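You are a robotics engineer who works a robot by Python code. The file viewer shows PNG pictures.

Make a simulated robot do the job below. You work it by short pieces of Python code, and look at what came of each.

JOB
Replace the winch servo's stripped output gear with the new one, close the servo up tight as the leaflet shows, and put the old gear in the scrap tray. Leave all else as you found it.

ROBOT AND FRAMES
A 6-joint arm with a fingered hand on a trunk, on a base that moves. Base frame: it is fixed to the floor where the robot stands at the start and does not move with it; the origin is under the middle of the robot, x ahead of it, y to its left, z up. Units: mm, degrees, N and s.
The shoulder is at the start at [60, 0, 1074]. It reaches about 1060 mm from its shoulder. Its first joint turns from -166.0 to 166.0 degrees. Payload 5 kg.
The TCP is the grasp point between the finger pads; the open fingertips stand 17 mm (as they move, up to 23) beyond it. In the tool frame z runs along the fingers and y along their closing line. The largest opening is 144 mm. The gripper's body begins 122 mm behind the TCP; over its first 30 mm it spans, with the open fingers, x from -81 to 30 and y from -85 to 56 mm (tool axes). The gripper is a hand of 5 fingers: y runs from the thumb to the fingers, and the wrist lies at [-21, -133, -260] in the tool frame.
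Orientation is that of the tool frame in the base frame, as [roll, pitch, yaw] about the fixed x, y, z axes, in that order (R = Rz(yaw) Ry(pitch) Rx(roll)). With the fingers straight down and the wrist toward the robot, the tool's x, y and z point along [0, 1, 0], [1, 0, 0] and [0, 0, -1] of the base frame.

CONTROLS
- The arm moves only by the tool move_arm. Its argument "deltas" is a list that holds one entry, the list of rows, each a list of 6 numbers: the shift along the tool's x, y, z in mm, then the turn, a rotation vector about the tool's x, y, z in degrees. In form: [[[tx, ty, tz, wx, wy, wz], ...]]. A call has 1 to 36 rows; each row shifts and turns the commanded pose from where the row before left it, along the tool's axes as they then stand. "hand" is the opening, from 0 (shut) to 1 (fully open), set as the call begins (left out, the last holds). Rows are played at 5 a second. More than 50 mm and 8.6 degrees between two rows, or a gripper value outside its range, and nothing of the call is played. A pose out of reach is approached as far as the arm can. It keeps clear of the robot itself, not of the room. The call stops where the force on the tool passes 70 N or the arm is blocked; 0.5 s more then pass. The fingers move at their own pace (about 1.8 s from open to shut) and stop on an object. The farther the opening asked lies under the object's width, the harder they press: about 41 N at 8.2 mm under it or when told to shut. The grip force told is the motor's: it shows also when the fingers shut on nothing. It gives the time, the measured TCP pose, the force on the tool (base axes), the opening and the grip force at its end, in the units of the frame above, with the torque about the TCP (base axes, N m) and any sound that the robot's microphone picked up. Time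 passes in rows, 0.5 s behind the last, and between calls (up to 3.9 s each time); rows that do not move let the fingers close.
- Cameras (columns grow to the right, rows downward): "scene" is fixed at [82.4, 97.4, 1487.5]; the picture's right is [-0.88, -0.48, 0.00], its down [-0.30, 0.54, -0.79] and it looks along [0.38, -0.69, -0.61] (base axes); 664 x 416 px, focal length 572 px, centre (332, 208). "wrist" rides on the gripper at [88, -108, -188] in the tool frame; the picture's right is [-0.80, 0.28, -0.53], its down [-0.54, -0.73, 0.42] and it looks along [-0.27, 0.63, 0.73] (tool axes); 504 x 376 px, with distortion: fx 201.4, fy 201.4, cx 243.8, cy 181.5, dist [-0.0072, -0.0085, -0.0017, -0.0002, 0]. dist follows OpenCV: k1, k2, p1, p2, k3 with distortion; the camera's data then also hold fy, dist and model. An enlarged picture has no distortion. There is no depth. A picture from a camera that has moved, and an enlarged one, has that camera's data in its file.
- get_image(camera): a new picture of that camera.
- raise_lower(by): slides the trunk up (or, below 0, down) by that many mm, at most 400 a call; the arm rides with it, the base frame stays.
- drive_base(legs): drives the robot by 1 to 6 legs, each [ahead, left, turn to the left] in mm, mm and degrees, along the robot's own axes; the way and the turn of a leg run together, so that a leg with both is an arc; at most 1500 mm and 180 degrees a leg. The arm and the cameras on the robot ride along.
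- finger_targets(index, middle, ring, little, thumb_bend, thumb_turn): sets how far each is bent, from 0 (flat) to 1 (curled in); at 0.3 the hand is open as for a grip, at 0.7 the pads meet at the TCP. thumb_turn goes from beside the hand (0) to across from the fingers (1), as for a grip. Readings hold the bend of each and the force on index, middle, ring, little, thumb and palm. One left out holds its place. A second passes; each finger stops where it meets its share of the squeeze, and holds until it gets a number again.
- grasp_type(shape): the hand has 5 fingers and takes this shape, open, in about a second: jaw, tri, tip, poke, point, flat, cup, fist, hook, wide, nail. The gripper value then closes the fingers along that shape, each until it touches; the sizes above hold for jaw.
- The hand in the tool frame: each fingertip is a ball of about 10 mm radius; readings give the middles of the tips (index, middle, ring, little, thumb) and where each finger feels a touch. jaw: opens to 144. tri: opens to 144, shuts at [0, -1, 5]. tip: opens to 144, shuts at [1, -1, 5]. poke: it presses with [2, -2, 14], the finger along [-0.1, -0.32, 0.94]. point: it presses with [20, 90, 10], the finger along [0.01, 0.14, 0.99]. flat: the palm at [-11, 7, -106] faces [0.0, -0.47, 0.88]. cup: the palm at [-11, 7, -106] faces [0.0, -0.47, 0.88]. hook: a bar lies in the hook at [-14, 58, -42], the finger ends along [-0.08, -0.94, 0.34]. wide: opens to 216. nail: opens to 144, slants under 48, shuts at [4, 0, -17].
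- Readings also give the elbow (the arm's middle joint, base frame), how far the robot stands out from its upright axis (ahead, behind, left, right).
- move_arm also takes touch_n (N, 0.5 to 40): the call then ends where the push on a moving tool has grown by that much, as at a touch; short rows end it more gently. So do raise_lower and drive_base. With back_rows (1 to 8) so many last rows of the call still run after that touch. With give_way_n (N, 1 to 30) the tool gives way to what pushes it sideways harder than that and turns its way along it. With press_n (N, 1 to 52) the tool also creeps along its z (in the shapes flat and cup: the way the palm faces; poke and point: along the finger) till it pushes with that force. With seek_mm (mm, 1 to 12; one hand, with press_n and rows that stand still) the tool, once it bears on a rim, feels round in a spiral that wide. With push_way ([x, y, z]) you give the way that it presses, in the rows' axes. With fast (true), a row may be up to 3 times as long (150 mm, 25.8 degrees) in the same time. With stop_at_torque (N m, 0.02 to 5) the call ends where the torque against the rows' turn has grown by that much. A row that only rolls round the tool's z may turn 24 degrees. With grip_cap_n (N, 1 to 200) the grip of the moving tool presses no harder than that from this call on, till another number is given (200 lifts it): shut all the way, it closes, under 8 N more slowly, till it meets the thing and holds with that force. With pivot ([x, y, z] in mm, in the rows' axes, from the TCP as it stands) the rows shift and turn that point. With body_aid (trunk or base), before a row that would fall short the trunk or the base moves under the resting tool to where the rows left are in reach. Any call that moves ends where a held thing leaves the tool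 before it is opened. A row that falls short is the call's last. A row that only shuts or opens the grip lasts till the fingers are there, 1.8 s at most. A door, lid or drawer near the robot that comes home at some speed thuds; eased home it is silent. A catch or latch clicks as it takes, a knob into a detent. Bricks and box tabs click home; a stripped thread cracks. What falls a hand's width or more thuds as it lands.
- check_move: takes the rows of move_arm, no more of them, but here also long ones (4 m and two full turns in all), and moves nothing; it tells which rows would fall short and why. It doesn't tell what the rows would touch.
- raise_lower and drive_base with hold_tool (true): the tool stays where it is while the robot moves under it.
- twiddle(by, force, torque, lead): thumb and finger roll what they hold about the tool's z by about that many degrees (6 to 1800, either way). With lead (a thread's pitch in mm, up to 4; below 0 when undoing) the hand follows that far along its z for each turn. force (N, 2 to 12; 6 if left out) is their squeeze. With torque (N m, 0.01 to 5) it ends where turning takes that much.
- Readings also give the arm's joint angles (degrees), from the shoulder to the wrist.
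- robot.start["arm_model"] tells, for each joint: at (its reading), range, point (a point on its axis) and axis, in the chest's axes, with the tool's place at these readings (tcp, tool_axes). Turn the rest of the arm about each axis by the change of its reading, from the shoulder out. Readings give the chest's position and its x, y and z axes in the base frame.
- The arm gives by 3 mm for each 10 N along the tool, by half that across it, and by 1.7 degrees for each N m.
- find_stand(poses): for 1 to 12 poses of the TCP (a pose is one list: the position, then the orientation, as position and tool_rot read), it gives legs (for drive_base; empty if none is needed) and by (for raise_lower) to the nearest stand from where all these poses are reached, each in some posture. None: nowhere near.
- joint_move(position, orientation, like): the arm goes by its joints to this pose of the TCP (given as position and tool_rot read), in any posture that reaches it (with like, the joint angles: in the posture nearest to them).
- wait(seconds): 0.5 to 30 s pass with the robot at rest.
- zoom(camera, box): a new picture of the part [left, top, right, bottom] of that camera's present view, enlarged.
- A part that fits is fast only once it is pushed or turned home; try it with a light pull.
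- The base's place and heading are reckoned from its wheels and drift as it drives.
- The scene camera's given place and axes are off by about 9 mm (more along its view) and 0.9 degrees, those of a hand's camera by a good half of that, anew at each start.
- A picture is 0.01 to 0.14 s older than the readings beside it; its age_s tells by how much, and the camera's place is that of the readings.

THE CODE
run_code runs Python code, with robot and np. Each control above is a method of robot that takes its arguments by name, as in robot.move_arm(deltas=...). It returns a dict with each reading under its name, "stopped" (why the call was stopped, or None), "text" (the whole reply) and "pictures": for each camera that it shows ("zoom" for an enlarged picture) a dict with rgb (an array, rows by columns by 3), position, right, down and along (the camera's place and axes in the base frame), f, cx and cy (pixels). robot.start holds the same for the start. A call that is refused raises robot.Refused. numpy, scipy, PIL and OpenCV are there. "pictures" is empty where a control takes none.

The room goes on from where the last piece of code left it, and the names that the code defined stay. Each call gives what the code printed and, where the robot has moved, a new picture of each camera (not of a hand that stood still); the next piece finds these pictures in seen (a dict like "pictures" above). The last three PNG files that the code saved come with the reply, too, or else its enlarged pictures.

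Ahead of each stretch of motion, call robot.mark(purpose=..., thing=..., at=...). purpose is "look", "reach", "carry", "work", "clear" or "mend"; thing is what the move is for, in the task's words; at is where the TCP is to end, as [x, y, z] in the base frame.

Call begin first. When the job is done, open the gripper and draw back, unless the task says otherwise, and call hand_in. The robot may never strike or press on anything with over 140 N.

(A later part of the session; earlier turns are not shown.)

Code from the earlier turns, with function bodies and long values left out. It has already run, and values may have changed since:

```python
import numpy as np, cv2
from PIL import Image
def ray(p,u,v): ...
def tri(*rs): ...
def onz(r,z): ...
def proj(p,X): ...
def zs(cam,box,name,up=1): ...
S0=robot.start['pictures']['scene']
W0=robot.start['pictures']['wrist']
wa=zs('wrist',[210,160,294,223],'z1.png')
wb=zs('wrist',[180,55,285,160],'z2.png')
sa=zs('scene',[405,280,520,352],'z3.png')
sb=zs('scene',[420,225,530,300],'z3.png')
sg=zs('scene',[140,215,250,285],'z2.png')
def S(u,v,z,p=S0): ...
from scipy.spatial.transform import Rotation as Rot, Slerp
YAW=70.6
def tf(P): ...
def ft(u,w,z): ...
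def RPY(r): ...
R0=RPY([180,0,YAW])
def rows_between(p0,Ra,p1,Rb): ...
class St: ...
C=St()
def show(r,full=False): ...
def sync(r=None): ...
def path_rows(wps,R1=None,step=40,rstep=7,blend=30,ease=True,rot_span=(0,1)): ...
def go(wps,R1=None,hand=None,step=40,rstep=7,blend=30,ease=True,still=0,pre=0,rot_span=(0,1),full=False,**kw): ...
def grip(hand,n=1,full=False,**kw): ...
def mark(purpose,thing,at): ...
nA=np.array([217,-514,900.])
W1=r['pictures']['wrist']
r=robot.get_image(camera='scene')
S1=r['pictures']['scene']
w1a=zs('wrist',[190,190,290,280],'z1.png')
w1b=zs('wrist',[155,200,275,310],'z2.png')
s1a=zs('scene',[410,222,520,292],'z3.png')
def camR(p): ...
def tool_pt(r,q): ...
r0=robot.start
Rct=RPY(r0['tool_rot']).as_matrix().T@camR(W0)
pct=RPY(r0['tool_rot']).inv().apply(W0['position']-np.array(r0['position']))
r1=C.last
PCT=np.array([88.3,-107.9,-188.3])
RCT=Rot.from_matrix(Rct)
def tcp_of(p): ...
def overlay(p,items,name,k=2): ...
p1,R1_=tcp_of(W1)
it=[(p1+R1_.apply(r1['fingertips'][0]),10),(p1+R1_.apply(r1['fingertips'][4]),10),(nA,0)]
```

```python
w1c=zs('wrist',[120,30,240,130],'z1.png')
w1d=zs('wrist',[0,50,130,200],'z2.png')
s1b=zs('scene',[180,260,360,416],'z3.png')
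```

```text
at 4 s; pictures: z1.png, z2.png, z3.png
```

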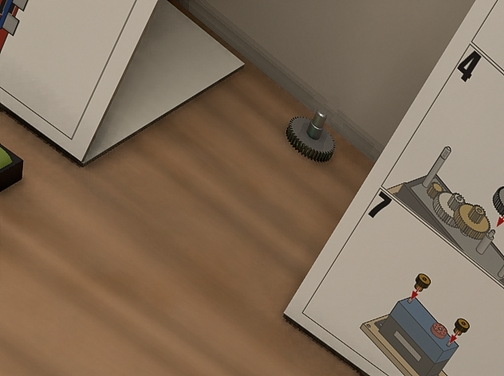

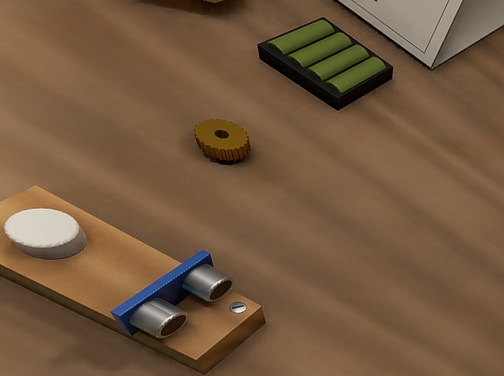

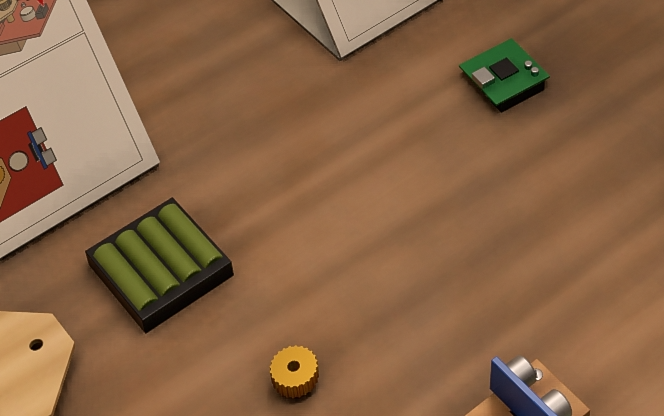

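```python
from scipy.optimize import least_squares
OBS=[];TOOLOBS=[]
def ob(frame,p,sig=1.5,**pts):
    for k,v in pts.items(): OBS.append((frame,p,k,np.array(v,float),sig))
ob('S',sa,sf=(284,354),sb=(74,196),tabf=(226,269),tabb=(168,227),lidFL=(328,95),lidlowFL=(311,183),sfr=(635,59))
ob('S',sb,nutA=(213,271),nutB=(457,91),horn=(385,169),nutL=(29,152),lidBL=(114,298),lidFR=(533,181),lidBR=(391,96))
ob('S',sg,gear=(286,152),sig=3)
ob('S',s1b,nut3=(293.5,366),l1=(341,56),l2=(159,163),l2in=(142,159))
ob('W0',wa,sf=(65,179),sb=(163,93),tabf=(119,157),tabb=(146,132),lidFL=(206,116),lidlowFL=(163,153),horn=(402,237))
ob('W0',wb,gear=(356,125),l1=(307,230),l2=(216,122),nut3=(67,130),scr=(57,246))
ob('W1',w1a,sig=1,sb=(60.5,124.5),tabb=(51.5,188.5),tabf=(28.5,234.5),lidFL=(109,248.5),lidBL=(165,116),lidlowFL=(70.5,265),nutA=(190.5,172),nutL=(322,77))
ob('W1',w1b,sf=(109,206),sfr=(387,342))
ob('W1',w1c,gear=(321,114),l1=(284,314),l2=(82,162),l2in=(73,138))
ob('W1',w1d,nut3=(221,133),scr=(237,307))
# fingertips: (cam frame, pic, wrist frame, tool point, pixel, sigma)
TOOLOBS+= [('W1',w1a,'W1',r1['fingertips'][0],(579/2,107/2),4),('W1',w1a,'W1',r1['fingertips'][4],(430/2,552/2),6),
           ('S',s1a,'W1',r1['fingertips'][0],(376/2,258/2),4),('S',s1a,'W1',r1['fingertips'][4],(842/2,556/2),5)]
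FR={'W0':W0,'W1':W1}
class Cal: s=np.zeros(6);w=np.zeros(6);fr={};X={}
def corr(p,kind,fr=None,s=None,w=None):
    q=dict(p);M=camR(p);pos=np.array(p['position'],float)
    d=(Cal.s if s is None else s) if kind=='S' else (Cal.w if w is None else w)
    if fr is not None:
        tp,_=tcp_of(p);dR=Rot.from_rotvec(fr[3:],degrees=True)
        pos=tp+fr[:3]+dR.apply(pos-tp);M=dR.as_matrix()@M
    pos=pos+M@d[:3];M=M@Rot.from_rotvec(d[3:],degrees=True).as_matrix()
    q['position']=pos;q['right'],q['down'],q['along']=M[:,0],M[:,1],M[:,2]
    return q
PRI=[]  # functions of X giving residuals
def bundle(verbose=True):
    names=sorted({o[2] for o in OBS});frs=list(FR)
    X0={}
    for n in names:
        rs=[ray(o[1],*o[3]) for o in OBS if o[2]==n]
        fs={o[0] for o in OBS if o[2]==n}
        X0[n]=Cal.X.get(n, tri(*rs)[0] if len(fs)>1 else onz(rs[0],880))
    x0=np.r_[Cal.s,Cal.w,np.zeros(6*len(frs)),np.concatenate([X0[n] for n in names])]
    def unpack(x):
        return x[:6],x[6:12],{f:x[12+6*i:18+6*i] for i,f in enumerate(frs)},{n:x[12+6*len(frs)+3*i:][:3] for i,n in enumerate(names)}
    def res(x,lab=False):
        s,w,fr,X=unpack(x);out=[s/np.r_[5,5,8,.55,.55,.55],w/np.r_[3,3,4,.33,.33,.33]];L=[]
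        for f in frs: out.append(fr[f]/np.r_[.5,.5,.5,.12,.12,.12])
        cache={}
        def cp(f,p):
            if id(p) not in cache: cache[id(p)]=corr(p,'S' if f=='S' else 'W',fr.get(f),s,w)
            return cache[id(p)]
        for f,p,n,uv,sg_ in OBS:
            e=proj(cp(f,p),X[n])-uv;out.append(e/sg_);L.append((f,n,e))
        for f,p,wf,q,uv,sg_ in TOOLOBS:
            tp,tR=tcp_of(FR[wf]);Pq=tp+fr[wf][:3]+(Rot.from_rotvec(fr[wf][3:],degrees=True)*tR).apply(q)
            e=proj(cp(f,p),Pq)-uv;out.append(e/sg_);L.append((f,'tool',e))
        for g in PRI: out.append(np.atleast_1d(g(X)))
        for n in names: out.append((X[n]-X0[n])/300)
        return L if lab else np.concatenate(out)
    o=least_squares(res,x0)
    Cal.s,Cal.w,Cal.fr,Cal.X=unpack(o.x)
    cov=np.linalg.inv(o.jac.T@o.jac);sd=unpack(np.sqrt(np.diag(cov)))
    if verbose:
        print('cost',o.cost,'s',Cal.s.round(2).tolist(),'w',Cal.w.round(2).tolist())
        print([(f,n,e.round(1).tolist()) for f,n,e in res(o.x,True) if np.abs(e).max()>2.5])
        for n in names: print(n,tf(Cal.X[n]),sd[3][n])
PRI+=[lambda X:np.array([X['sf'][2]-X['sb'][2],X['sf'][2]-X['sfr'][2],X['nutA'][2]-X['nutB'][2],X['lidFL'][2]-X['lidBL'][2],X['lidFL'][2]-X['lidFR'][2],X['lidFL'][2]-X['lidBR'][2],X['nutL'][2]-X['nut3'][2],X['l1'][2]-X['l2'][2]])/0.3]
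bundle()
```

```text
cost 5.13054010810619 s [-1.22, 0.4, -6.0, -0.23, -0.44, 0.16] w [0.15, -1.13, 1.1, 0.07, -0.05, -0.15]
[('W1', 'tool', [-2.8, -1.3]), ('S', 'tool', [3.0, -3.9])]
gear [ 804.6 -193.   806.6] [4.5 3.  4. ]
horn [ 380.6 -488.1  880.3] [1.1 1.8 2. ]
l1 [ 637.1 -260.2  783.9] [2.9 2.5 3.5]
l2 [ 638.9 -125.1  783.9] [3.2 2.5 3.5]
l2in [ 642.1 -116.4  791.4] [3.3 2.5 3.6]
lidBL [ 404.7 -402.   868.5] [1.1 1.7 1.9]
lidBR [ 405.1 -526.9  868.5] [1.1 2.1 1.9]
lidFL [ 355.4 -402.4  868.5] [1.  1.6 1.9]
lidFR [ 355.7 -527.   868.5] [1.1 2.1 1.9]
lidlowFL [ 355.7 -402.7  834.9] [1.1 1.6 2. ]
nut3 [ 463.9 -100.5  794.5] [2.3 2.3 3.1]
nutA [ 380.4 -409.9  891.5] [1.  1.8 2.2]
nutB [ 380.5 -518.6  891.5] [1.1 2.4 2.2]
nutL [ 509.9 -495.   794.5] [1.7 2.9 3.1]
sb [ 417.3 -385.   791.2] [1.3 1.8 2.2]
scr [ 372.7 -188.2  800.7] [2.5 2.2 4. ]
sf [ 343.4 -385.1  791.2] [1.2 1.7 2.2]
sfr [ 343.9 -545.1  791.2] [1.2 2.2 2.2]
tabb [ 390.5 -393.1  795.1] [1.2 1.8 2.3]
tabf [ 370.5 -393.3  794.9] [1.2 1.7 2.3]
at 4 s; pictures: none, as the robot has not moved
```

```python
def pics(tag=None):
    w=robot.get_image(camera='wrist')['pictures']['wrist']
    if tag: FR[tag]=w
    p,R=tcp_of(w);print('settled uwz',tf(p).round(2).tolist(),R.as_euler('xyz',degrees=True).round(2).tolist())
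    return w
def zat(cam,X,name,half=None,W=None):
    """enlarge around a base-frame point"""
    p=corr(S0,'S') if cam=='scene' else corr(W,'W')
    u,v=proj(p,X)
    hw,hh=((55.3,34.7) if cam=='scene' else (42,31.3))
    k=half or 1
    wmax,hmax=(664,416) if cam=='scene' else (504,376)
    hw*=k;hh*=k
    u=np.clip(u,hw,wmax-hw);v=np.clip(v,hh,hmax-hh)
    q=zs(cam,[u-hw,v-hh,u+hw,v+hh],name)
    Image.fromarray(cv2.resize(q['rgb'],None,fx=2,fy=2,interpolation=cv2.INTER_CUBIC)).save(name)
    return q
tgt=ft(380.4,-409.9,892)
mark('reach','near thumb nut',tgt)
r=go([ft(380.4,-409.9,915),tgt],hand=38/144,step=15,blend=10,still=1)
W2=pics('W2');r2=r
w2a=zat('wrist',Cal.X['nutA'],'z1.png',W=W2);s2a=zat('scene',Cal.X['nutA'],'z2.png')
```

```text
t 5.5 stop: None | uwz [378.71, -407.65, 893.4] rot [180.0, 0.0, 70.7] F [0.1, 0.1, -0.2] M [0.03, -0.03, 0.01] gap 37.2 grip 0.1 ff [0.0, 0.0, 0.0, 0.0, 0.0, 0.0]
  extra {"joints allow a turn about the tool's z of": [40.0, -70.0]}
  tips [0.3, 28.0, 6.2] [0.2, -29.7, 4.0] chest z 1073.3
  rows 7 cmd uwz [380.4, -409.9, 892.0]
settled uwz [380.89, -408.22, 892.93] [179.86, -0.22, 70.87]
at 6 s; pictures: scene, wrist, z1.png, z2.png
```

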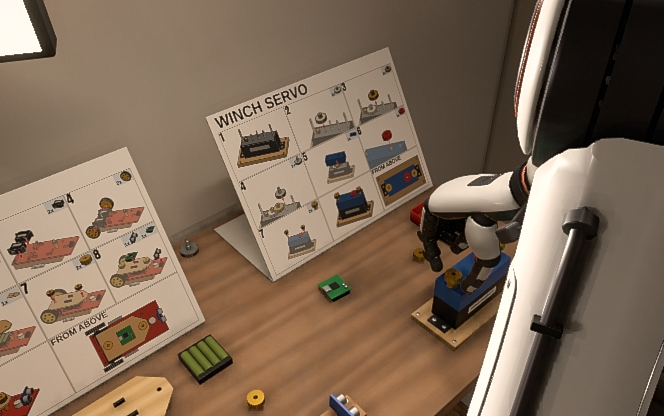

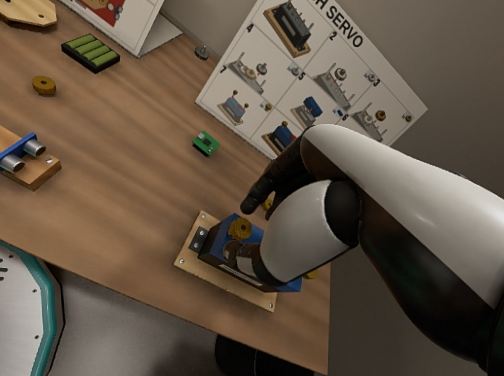

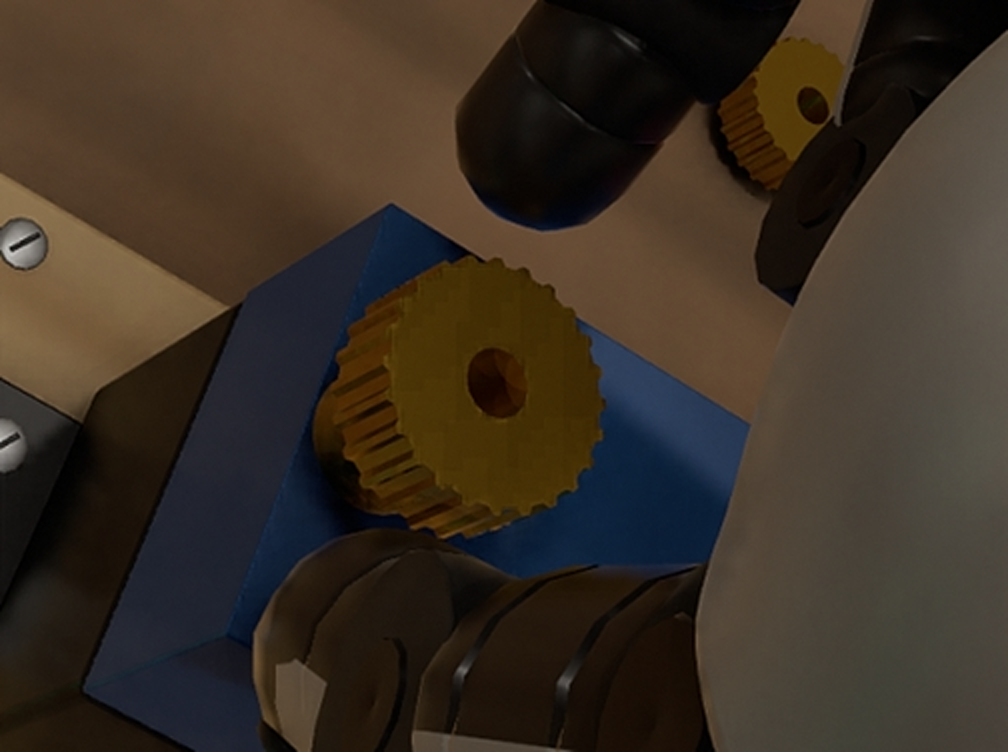

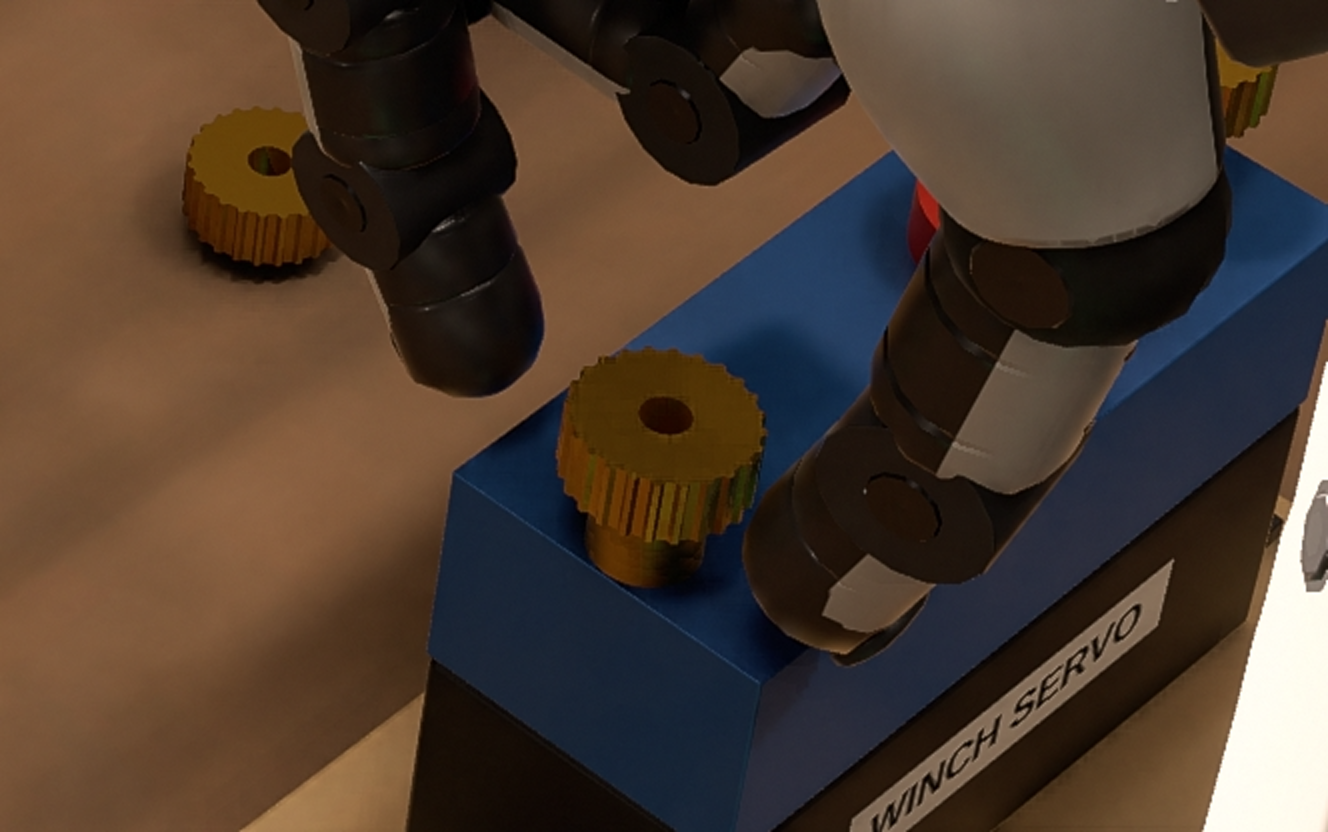

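```python
def ob2(frame,p,sig=1.5,**pts): ob(frame,p,sig,**{k:(np.array(v)+0.5)/2-0.5+0.5 for k,v in pts.items()})
ob2('W2',w2a,sig=1,nutA=(497,382),lidBL=(391,204),lidFL=(229,636),lidlowFL=(84,690),sb=(23,243),nutL=(813,104))
TOOLOBS+=[('W2',w2a,'W2',r2['fingertips'][0],(551/2,133/2),5),('S',s2a,'W2',r2['fingertips'][0],(466/2,320/2),4),('S',s2a,'W2',r2['fingertips'][4],(832/2,560/2),5)]
bundle()
def true_tcp(f):
    tp,tR=tcp_of(FR[f]);d=Cal.fr[f];return tp+d[:3],Rot.from_rotvec(d[3:],degrees=True)*tR
tp,tR=true_tcp('W2');print(tf(tp),tR.as_euler('xyz',degrees=True),'nut in tool',tR.inv().apply(Cal.X['nutA']-tp))
print(r2['text'])
print(seen['wrist']['position'],W2['position'])
```

```text
cost 7.670696904636986 s [0.21, -0.06, -6.02, -0.31, -0.51, 0.12] w [0.04, -0.89, 1.19, 0.05, -0.11, -0.17]
[('W1', 'tool', [3.1, 0.6]), ('S', 'tool', [-3.0, 0.1]), ('S', 'tool', [1.9, -5.0]), ('W2', 'tool', [-3.9, 2.3])]
gear [ 803.5 -192.4  806. ] [4.2 2.6 3.7]
horn [ 379.8 -487.7  880.2] [0.9 1.6 1.8]
l1 [ 636.  -259.8  783.6] [2.6 2.2 3.2]
l2 [ 637.8 -124.7  783.5] [3.  2.1 3.2]
l2in [ 640.9 -116.   791.1] [3.1 2.2 3.3]
lidBL [ 403.9 -401.8  868.4] [0.8 1.4 1.7]
lidBR [ 404.3 -526.4  868.5] [1.  1.9 1.7]
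lidFL [ 354.5 -402.2  868.5] [0.8 1.4 1.7]
lidFR [ 355.  -526.6  868.5] [0.9 1.9 1.7]
lidlowFL [ 354.8 -402.2  835. ] [0.8 1.4 1.8]
nut3 [ 462.6 -100.4  794.6] [2.1 2.  2.8]
nutA [ 379.5 -409.6  891.5] [0.9 1.5 1.9]
nutB [ 379.7 -518.1  891.5] [0.9 2.2 1.9]
nutL [ 508.9 -494.1  794.6] [1.4 2.6 2.8]
sb [ 416.3 -384.7  791.2] [1.  1.5 2. ]
scr [ 371.6 -188.1  800.7] [2.4 2.  3.8]
sf [ 342.5 -384.9  791.2] [0.9 1.5 1.9]
sfr [ 343.2 -544.6  791.2] [1. 2. 2.]
tabb [ 389.6 -392.7  795. ] [1.  1.6 2.1]
tabf [ 369.6 -393.   794.8] [0.9 1.5 2. ]
[ 381.2 -408.3  893. ] [179.9  -0.2  70.8] nut in tool [-1.3 -1.7  1.5]
time_s: 5.5
position: [221.8, -510.3, 893.4]
tool_rot: [180.0, 0.0, 70.7]
wrist_force: [0.1, 0.1, -0.2]
moment: [0.03, -0.03, 0.01]
finger_gap: 37.2
grip_force: 0.1
shape: tip
bend: [0.59, 0.93, 0.95, 0.96, 0.6, 1.0]
finger forces: [0.0, 0.0, 0.0, 0.0, 0.0, 0.0]
fingertips: [[0.3, 28.0, 6.2], [-12.1, -5.2, -67.4], [-34.9, -9.4, -77.9], [-52.3, -10.9, -86.6], [0.2, -29.7, 4.0]]
joint angles: [86.5, 19.0, 0.0, 112.3, 37.4, 52.9, -117.5]
elbow: [69.9, -151.0, 1392.1]
joints allow a turn about the tool's z of: [40.0, -70.0]
trunk travel left (down, up): [-483.0, 107.0]
robot x, y, heading: [-0.9, 2.2, -0.1]
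stands out: [319.0, 319.0, 319.0, 605.0]
chest position: [0.0, -1.9, 1073.3]
chest axes: [[1.0, 0.0, 0.0002], [0.0, 1.0, 0.0011], [-0.0002, -0.0011, 1.0]]
[ 150.  -393.3 1081.3] [ 150.  -393.3 1081.3]
at 6 s; pictures: none, as the robot has not moved
```

```python
tgt=ft(379.6,-411.4,890.5)
mark('work','near thumb nut',tgt)
r=go([tgt],hand=30/144,ease=False)
r=robot.twiddle(by=-720,force=8,lead=-1.0);show(r,True)
W3=pics()
w3a=zat('wrist',Cal.X['nutA'],'z1.png',W=W3);s3a=zat('scene',Cal.X['nutA'],'z2.png')
```

```text
t 6.2 stop: None | uwz [378.71, -409.46, 892.4] rot [180.0, 0.0, 70.6] F [-0.8, 1.5, 0.0] M [0.03, -0.02, -0.01] gap 31.2 grip 13.4 ff [0.3, 0.0, 0.0, 0.0, 1.3, 0.0]
  extra {'touch': [None, None, None, None, [1.1, -14.7, 2.2]], "joints allow a turn about the tool's z of": [40.0, -70.0]}
  tips [1.0, 20.7, 5.4] [0.0, -23.6, 2.5] chest z 1073.3
  rows 1 cmd uwz [379.6, -411.4, 890.5]
t 77.6 stop: None | uwz [376.77, -407.27, 895.9] rot [179.7, 0.8, 120.3] F [0.6, 0.2, 1.3] M [0.03, 0.03, 0.0] gap 34.6 grip 0.0 ff [0.1, 0.0, 0.1, 0.0, 0.0, 0.1]
  extra {'mean force': [0.02, 0.03, -0.37], 'fingers rolled': -410.0, 'strokes': 7}
  tips [0.1, 27.5, 5.3] [0.4, -28.8, 4.2] chest z 1073.3
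time_s: 77.6
position: [220.1, -509.3, 895.9]
tool_rot: [179.7, 0.8, 120.3]
wrist_force: [0.6, 0.2, 1.3]
mean force: [0.02, 0.03, -0.37]
moment: [0.03, 0.03, 0.0]
finger_gap: 34.6
grip_force: 0.0
shape: tip
bend: [0.6, 0.93, 0.95, 0.96, 0.61, 1.0]
finger forces: [0.1, 0.0, 0.1, 0.0, 0.0, 0.1]
fingertips: [[0.1, 27.5, 5.3], [-12.3, -6.4, -67.1], [-35.0, -9.9, -79.3], [-50.9, -12.5, -87.4], [0.4, -28.8, 4.2]]
joint angles: [84.8, 33.6, 0.0, 89.4, 7.4, 91.8, -156.8]
elbow: [80.8, -225.6, 1347.6]
trunk travel left (down, up): [-483.0, 107.0]
robot x, y, heading: [-0.9, 2.2, -0.1]
stands out: [319.0, 319.0, 319.0, 662.0]
chest position: [0.1, -2.1, 1073.3]
chest axes: [[1.0, 0.0, 0.0001], [0.0, 1.0, 0.0013], [-0.0001, -0.0013, 1.0]]
fingers rolled: -410.0
strokes: 7
settled uwz [379.22, -406.63, 895.01] [179.67, 0.64, 120.4]
at 78 s; pictures: scene, wrist, z1.png, z2.png
```

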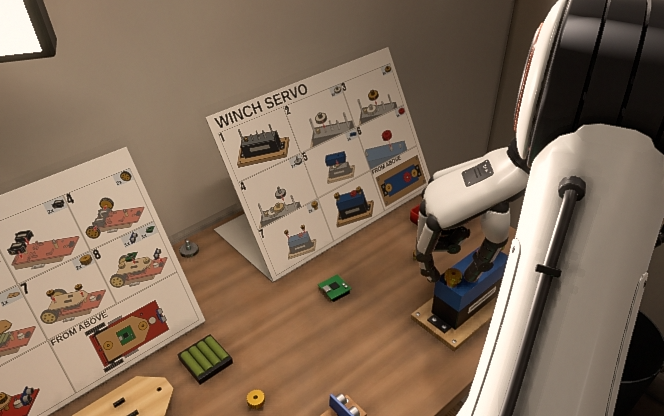

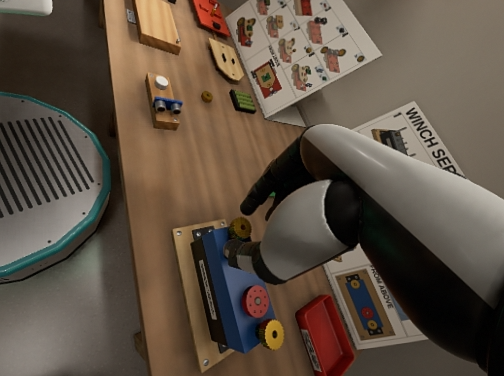

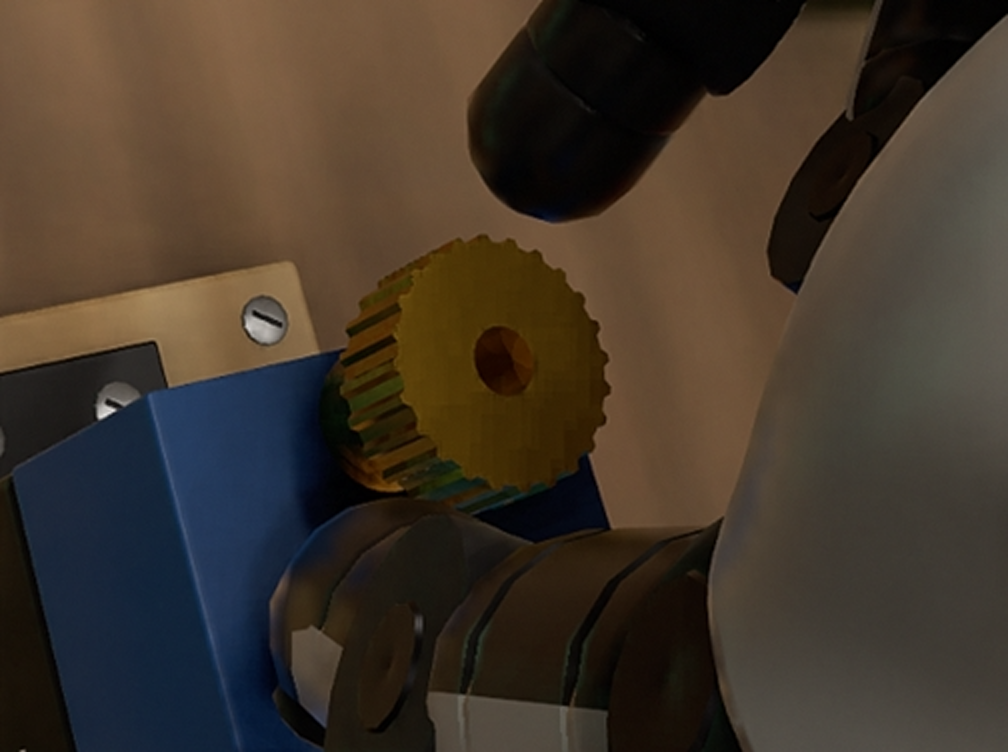

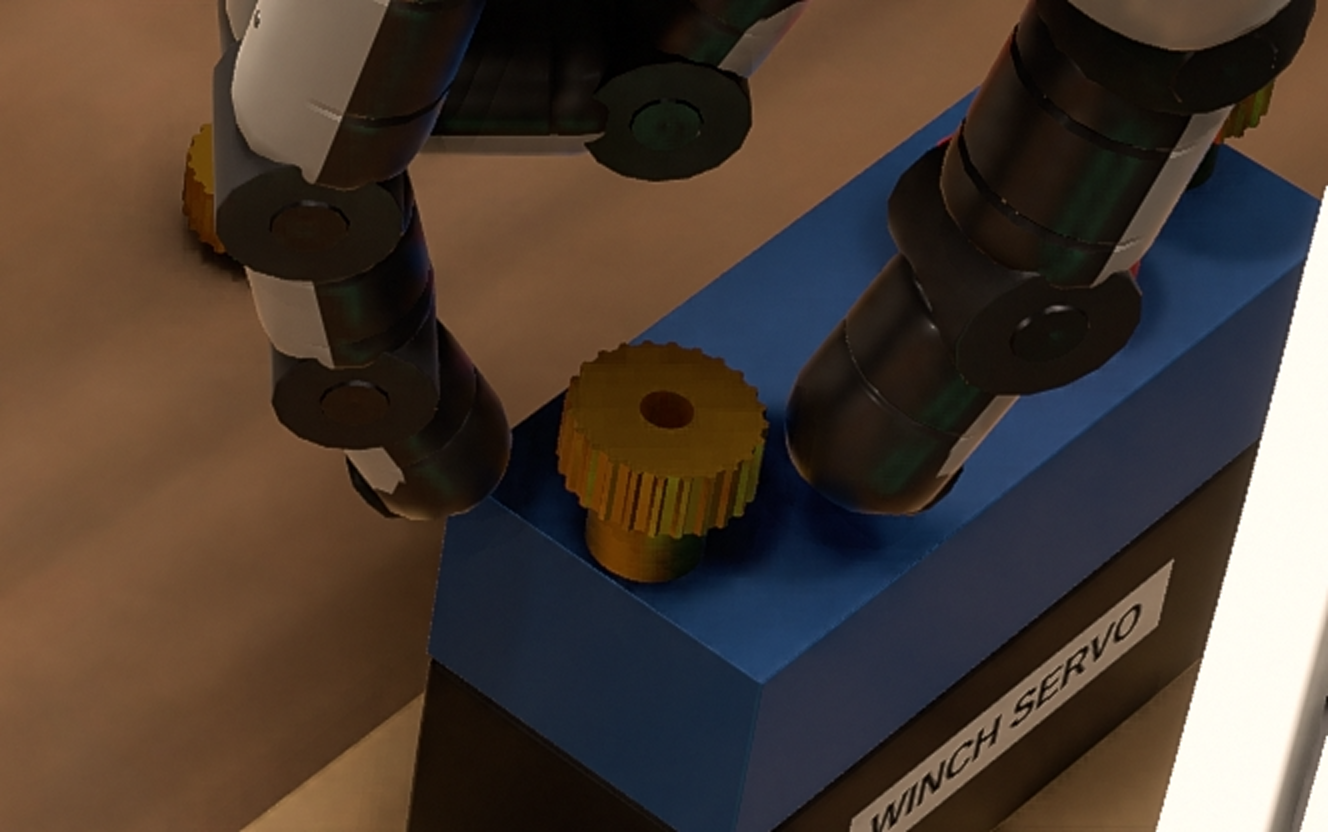

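```python
FR['W3']=W3
w3b=zat('wrist',(Cal.X['horn']+Cal.X['nutB'])/2,'z1.png',W=W3,half=1.3)
w3c=zs('wrist',[270,280,400,376],'z2.png')
w3d=zs('wrist',[135,60,335,160],'z3.png')
```

```text
at 78 s; pictures: z1.png, z2.png, z3.png
```

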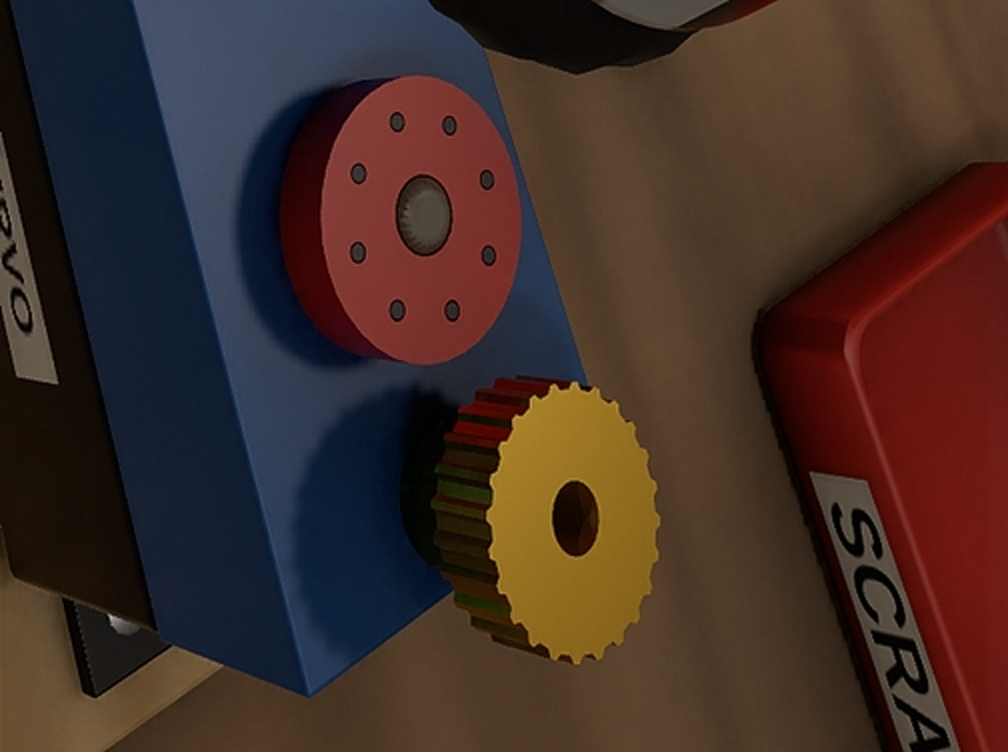

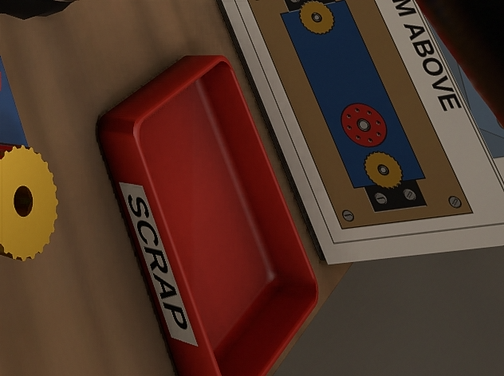

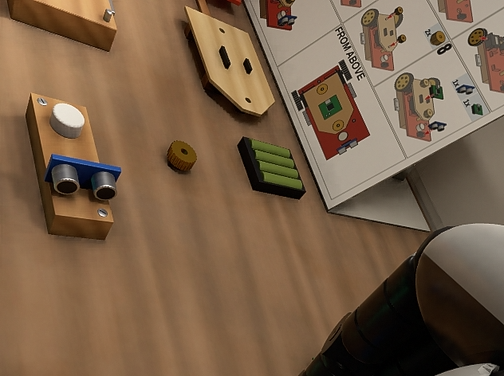

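```python
ob2('W3',w3a,sig=1,nutA2=(504,360),lidFL=(150,394),lidlowFL=(13,472),sb=(264,320))
ob2('S',s3a,sig=0.7,nutA2=(667,409)); ob2('S',s2a,sig=0.7,nutA=(666,415))
ob2('W3',w3b,sig=1,horn=(424,215),nutB=(576,518),lidFR=(309,695))
ob('W3',w3d,nut3=(183,151),scr=(102,212),l2=(328,211))
bundle()
tp,tR=true_tcp('W3');print(tf(tp),tR.as_euler('xyz',degrees=True),'nut in tool',tR.inv().apply(Cal.X['nutA2']-tp))
print({k:v.round(2).tolist() for k,v in Cal.fr.items()})
```

```text
cost 10.894729156699334 s [-0.21, 0.18, -7.78, -0.31, -0.49, 0.01] w [-0.14, -0.9, -0.16, 0.09, -0.15, -0.26]
[('W1', 'tool', [4.2, -0.8]), ('S', 'tool', [-3.9, 0.3]), ('S', 'tool', [0.3, -4.8]), ('W2', 'tool', [-2.6, 2.4])]
gear [ 801.6 -191.   807. ] [3.7 1.9 2.8]
horn [ 378.6 -486.8  881.3] [0.7 0.9 1.2]
l1 [ 634.5 -258.6  784.5] [2.3 1.4 2.3]
l2 [ 636.1 -123.6  784.5] [2.6 1.4 2.3]
l2in [ 639.2 -114.8  792. ] [2.7 1.5 2.5]
lidBL [ 402.7 -400.8  869.8] [0.6 0.7 1.1]
lidBR [ 403.3 -525.4  869.9] [0.8 1.3 1.1]
lidFL [ 353.5 -401.3  869.9] [0.6 0.6 1. ]
lidFR [ 354.1 -526.1  869.8] [0.7 1.  1.1]
lidlowFL [ 353.7 -401.5  836.1] [0.6 0.7 1.1]
nut3 [460.9 -99.5 795.6] [1.8 1.4 2. ]
nutA [ 378.4 -408.8  892.7] [0.6 0.8 1.1]
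nutA2 [ 378.3 -408.7  893.8] [0.6 0.7 1. ]
nutB [ 379.  -517.6  892.6] [0.8 1.  1.1]
nutL [ 507.9 -493.1  795.6] [1.2 1.8 2. ]
sb [ 415.1 -383.8  792.4] [0.7 0.7 1.4]
scr [ 369.9 -187.7  802.4] [1.8 1.3 2.7]
sf [ 341.4 -384.2  792.4] [0.7 0.8 1.4]
sfr [ 342.3 -544.   792.4] [0.9 1.3 1.4]
tabb [ 388.4 -391.9  796.2] [0.8 0.9 1.6]
tabf [ 368.5 -392.3  796. ] [0.7 0.9 1.5]
[ 379.4 -406.9  894.9] [179.7   0.7 120.4] nut in tool [-0.3 -2.1  1.2]
{'W0': [0.21, 0.13, 0.05, 0.04, -0.03, 0.03], 'W1': [-0.45, 0.24, -0.03, 0.02, 0.01, 0.02], 'W2': [0.19, -0.05, 0.03, -0.01, 0.03, -0.06], 'W3': [0.07, -0.34, -0.07, -0.02, -0.03, 0.03]}
at 78 s; pictures: none, as the robot has not moved
```

```python
def csync(w=None):
    w=w or robot.get_image(camera='wrist')['pictures']['wrist']
    C.p,C.R=tcp_of(w);return w
def R_at(yaw): return RPY([180,0,yaw])
csync(W3)
tgt=ft(379.1,-409.0,892.3)
mark('work','near thumb nut',tgt)
r=go([tgt],R0,rstep=8,ease=False)
W4=pics()
r=robot.twiddle(by=-1440,force=8,lead=-1.0);show(r,True)
W4=pics()
w4a=zat('wrist',Cal.X['nutA'],'z1.png',W=W4);s4a=zat('scene',Cal.X['nutA'],'z2.png')
```

```text
t 79.4 stop: None | uwz [377.58, -409.85, 891.8] rot [179.8, 0.1, 70.6] F [0.3, 0.6, -0.1] M [-0.03, -0.02, -0.01] gap 34.6 grip 0.1 ff [0.0, 0.0, 0.1, 0.0, 0.1, 0.0]
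  extra {"joints allow a turn about the tool's z of": [40.0, -60.0]}
  tips [0.1, 27.5, 5.3] [0.0, -28.2, 3.9] chest z 1073.3
  rows 7 cmd uwz [379.1, -409.0, 892.3]
settled uwz [377.34, -410.8, 891.06] [179.74, -0.03, 70.54]
t 149.3 stop: None | uwz [378.13, -407.22, 893.0] rot [179.9, 0.7, 110.8] F [0.4, -0.2, -0.4] M [-0.01, 0.02, 0.0] gap 31.1 grip 0.0 ff [0.0, 0.1, 0.0, 0.0, 0.0, 0.0]
  extra {'mean force': [0.03, 0.14, -0.2], 'fingers rolled': -400.0, 'strokes': 7}
  tips [0.7, 25.3, 6.5] [-0.4, -25.4, 4.4] chest z 1073.3
time_s: 149.3
position: [221.4, -509.7, 893.0]
tool_rot: [179.9, 0.7, 110.8]
wrist_force: [0.4, -0.2, -0.4]
mean force: [0.03, 0.14, -0.2]
moment: [-0.01, 0.02, 0.0]
finger_gap: 31.1
grip_force: 0.0
shape: tip
bend: [0.61, 0.93, 0.95, 0.96, 0.62, 1.0]
finger forces: [0.0, 0.1, 0.0, 0.0, 0.0, 0.0]
fingertips: [[0.7, 25.3, 6.5], [-12.1, -6.1, -66.6], [-35.0, -9.9, -79.3], [-50.9, -12.5, -87.4], [-0.4, -25.4, 4.4]]
joint angles: [85.8, 31.0, 0.0, 93.9, 13.6, 84.4, -149.0]
elbow: [78.5, -216.7, 1356.5]
trunk travel left (down, up): [-483.0, 107.0]
robot x, y, heading: [-0.9, 2.2, -0.1]
stands out: [319.0, 319.0, 319.0, 643.0]
chest position: [0.0, -2.1, 1073.3]
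chest axes: [[1.0, 0.0, 0.0002], [0.0, 1.0, 0.0013], [-0.0002, -0.0013, 1.0]]
fingers rolled: -400.0
strokes: 7
settled uwz [378.92, -407.86, 893.08] [179.88, 0.54, 110.79]
at 149 s; pictures: scene, wrist, z1.png, z2.png
```

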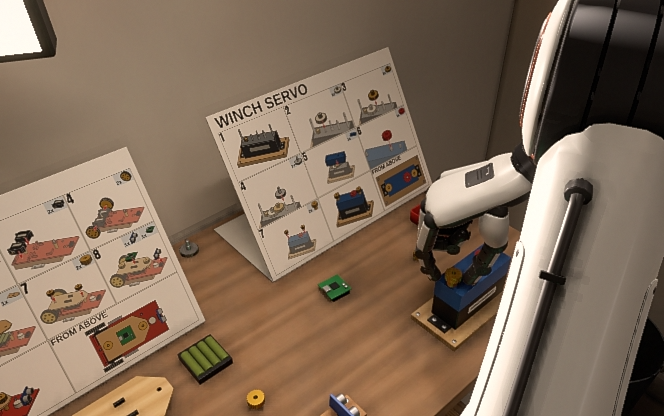

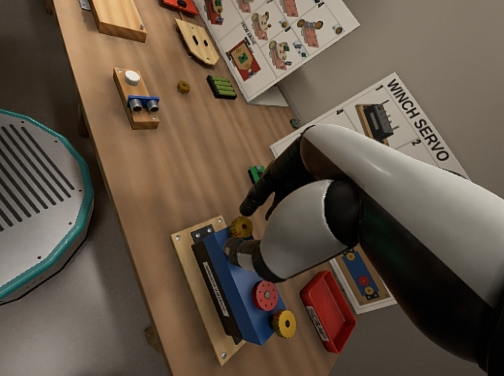

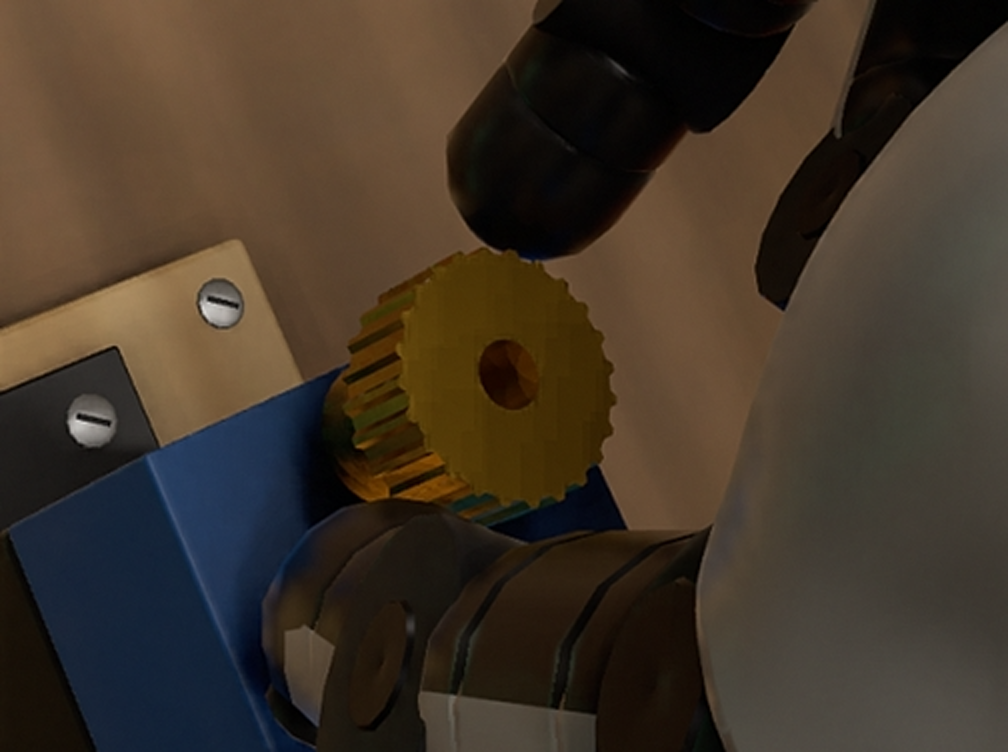

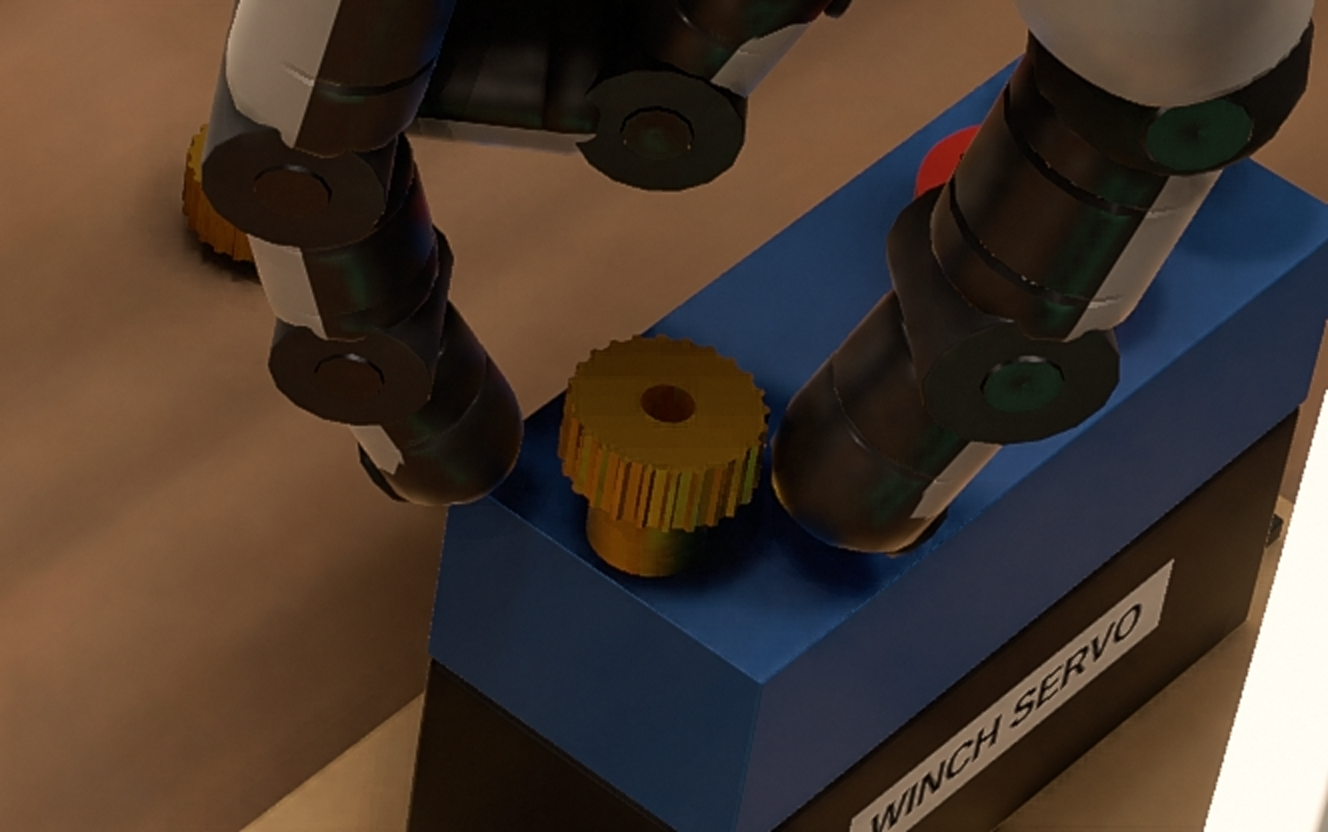

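```python
def roll_back(yaw=YAW,d=(0,0,0),hand=None):
    """return stroke: pure roll about the tool's z (with a small shift d in u,w,z)"""
    w=csync();y0=C.R.as_euler('xyz',degrees=True)[2];dy=y0-yaw
    n=max(1,int(np.ceil(abs(dy)/8)))
    rows=[];R=C.R
    for i in range(n):
        rows.append([float(x) for x in R.inv().apply(ft(*d)/n)]+[0,0,float(dy/n)]);R=R*Rot.from_rotvec([0,0,dy/n],degrees=True)
    kw={} if hand is None else {'hand':hand}
    r=robot.move_arm(deltas=[rows],**kw);show(r);return r
turned=-810
for i in range(2):
    roll_back(d=(0.5,0.8,-0.3) if i==0 else (0,0,-0.3));pics()
    r=robot.twiddle(by=-1440,force=8,lead=-1.0);show(r)
    turned+=r['fingers rolled'];print(turned)
    if r['stopped'] or r['grip_force']>1: print(r['text']);break
W4=pics()
w4a=zat('wrist',Cal.X['nutA'],'z1.png',W=W4);s4a=zat('scene',Cal.X['nutA'],'z2.png')
```

```text
t 151.1 stop: None | uwz [378.48, -406.99, 892.7] rot [179.3, 0.3, 70.5] F [1.0, 0.3, 0.0] M [0.0, 0.0, 0.02] gap 31.0 grip 0.0 ff [0.0, 0.1, 0.1, 0.1, 0.1, 0.0]
  extra {"joints allow a turn about the tool's z of": [40.0, -60.0]}
  tips [0.7, 25.3, 6.5] [-0.4, -25.4, 4.4] chest z 1073.3
settled uwz [378.62, -406.97, 892.67] [179.25, 0.09, 70.6]
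t 220.4 stop: None | uwz [377.99, -408.01, 895.2] rot [179.2, 1.6, 110.8] F [0.6, 0.3, -0.4] M [0.0, 0.01, -0.01] gap 27.4 grip 0.1 ff [0.0, 0.0, 0.1, 0.1, 0.0, 0.0]
  extra {'mean force': [-0.07, 0.03, -0.15], 'fingers rolled': -400.0, 'strokes': 7}
  tips [0.7, 25.3, 6.5] [0.1, -25.7, 4.8] chest z 1073.3
-1210.0
t 222.1 stop: None | uwz [377.98, -407.7, 895.1] rot [178.5, 0.6, 70.2] F [-0.3, 0.5, -0.2] M [-0.02, 0.03, -0.04] gap 27.3 grip 0.0 ff [0.1, 0.0, 0.0, 0.0, 0.1, 0.0]
  extra {"joints allow a turn about the tool's z of": [40.0, -60.0]}
  tips [0.7, 25.3, 6.5] [0.1, -25.7, 4.8] chest z 1073.3
settled uwz [379.0, -407.7, 894.09] [178.49, 0.38, 70.37]
t 276.2 stop: it has come off its thread and is still held | uwz [377.16, -407.77, 900.3] rot [178.5, 2.3, 110.3] F [-0.1, 0.4, -0.1] M [0.0, 0.0, 0.03] gap 20.9 grip 7.6 ff [6.4, 0.1, 0.1, 0.0, 6.5, 0.0]
  extra {'touch': [[1.2, 11.5, 4.5], None, None, None, [0.2, -12.8, 4.3]], 'fingers rolled': -340.0, 'strokes': 6}
  tips [1.4, 19.6, 5.3] [1.2, -21.5, 4.2] chest z 1073.3
-1550.0
time_s: 276.2
position: [220.3, -509.9, 900.3]
tool_rot: [178.5, 2.3, 110.3]
wrist_force: [-0.1, 0.4, -0.1]
moment: [0.0, 0.0, 0.03]
finger_gap: 20.9
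grip_force: 7.6
shape: tip
bend: [0.64, 1.0, 1.0, 1.0, 0.64, 1.0]
finger forces: [6.4, 0.1, 0.1, 0.0, 6.5, 0.0]
fingertips: [[1.4, 19.6, 5.3], [-11.8, -2.8, -83.1], [-35.9, -5.7, -92.8], [-53.1, -8.7, -100.1], [1.2, -21.5, 4.2]]
touch: [[1.2, 11.5, 4.5], -, -, -, [0.2, -12.8, 4.3]]
joint angles: [86.7, 29.8, 0.0, 95.0, 15.2, 84.4, -150.7]
elbow: [69.8, -209.7, 1360.6]
trunk travel left (down, up): [-483.0, 107.0]
robot x, y, heading: [-0.9, 2.2, -0.1]
stands out: [319.0, 319.0, 319.0, 638.0]
chest position: [0.0, -2.1, 1073.3]
chest axes: [[1.0, 0.0, 0.0002], [0.0, 1.0, 0.0013], [-0.0002, -0.0013, 1.0]]
fingers rolled: -340.0
strokes: 6
stopped: it has come off its thread and is still held
settled uwz [378.67, -408.05, 898.96] [178.57, 2.0, 110.4]
at 276 s; pictures: scene, wrist, z1.png, z2.png
```

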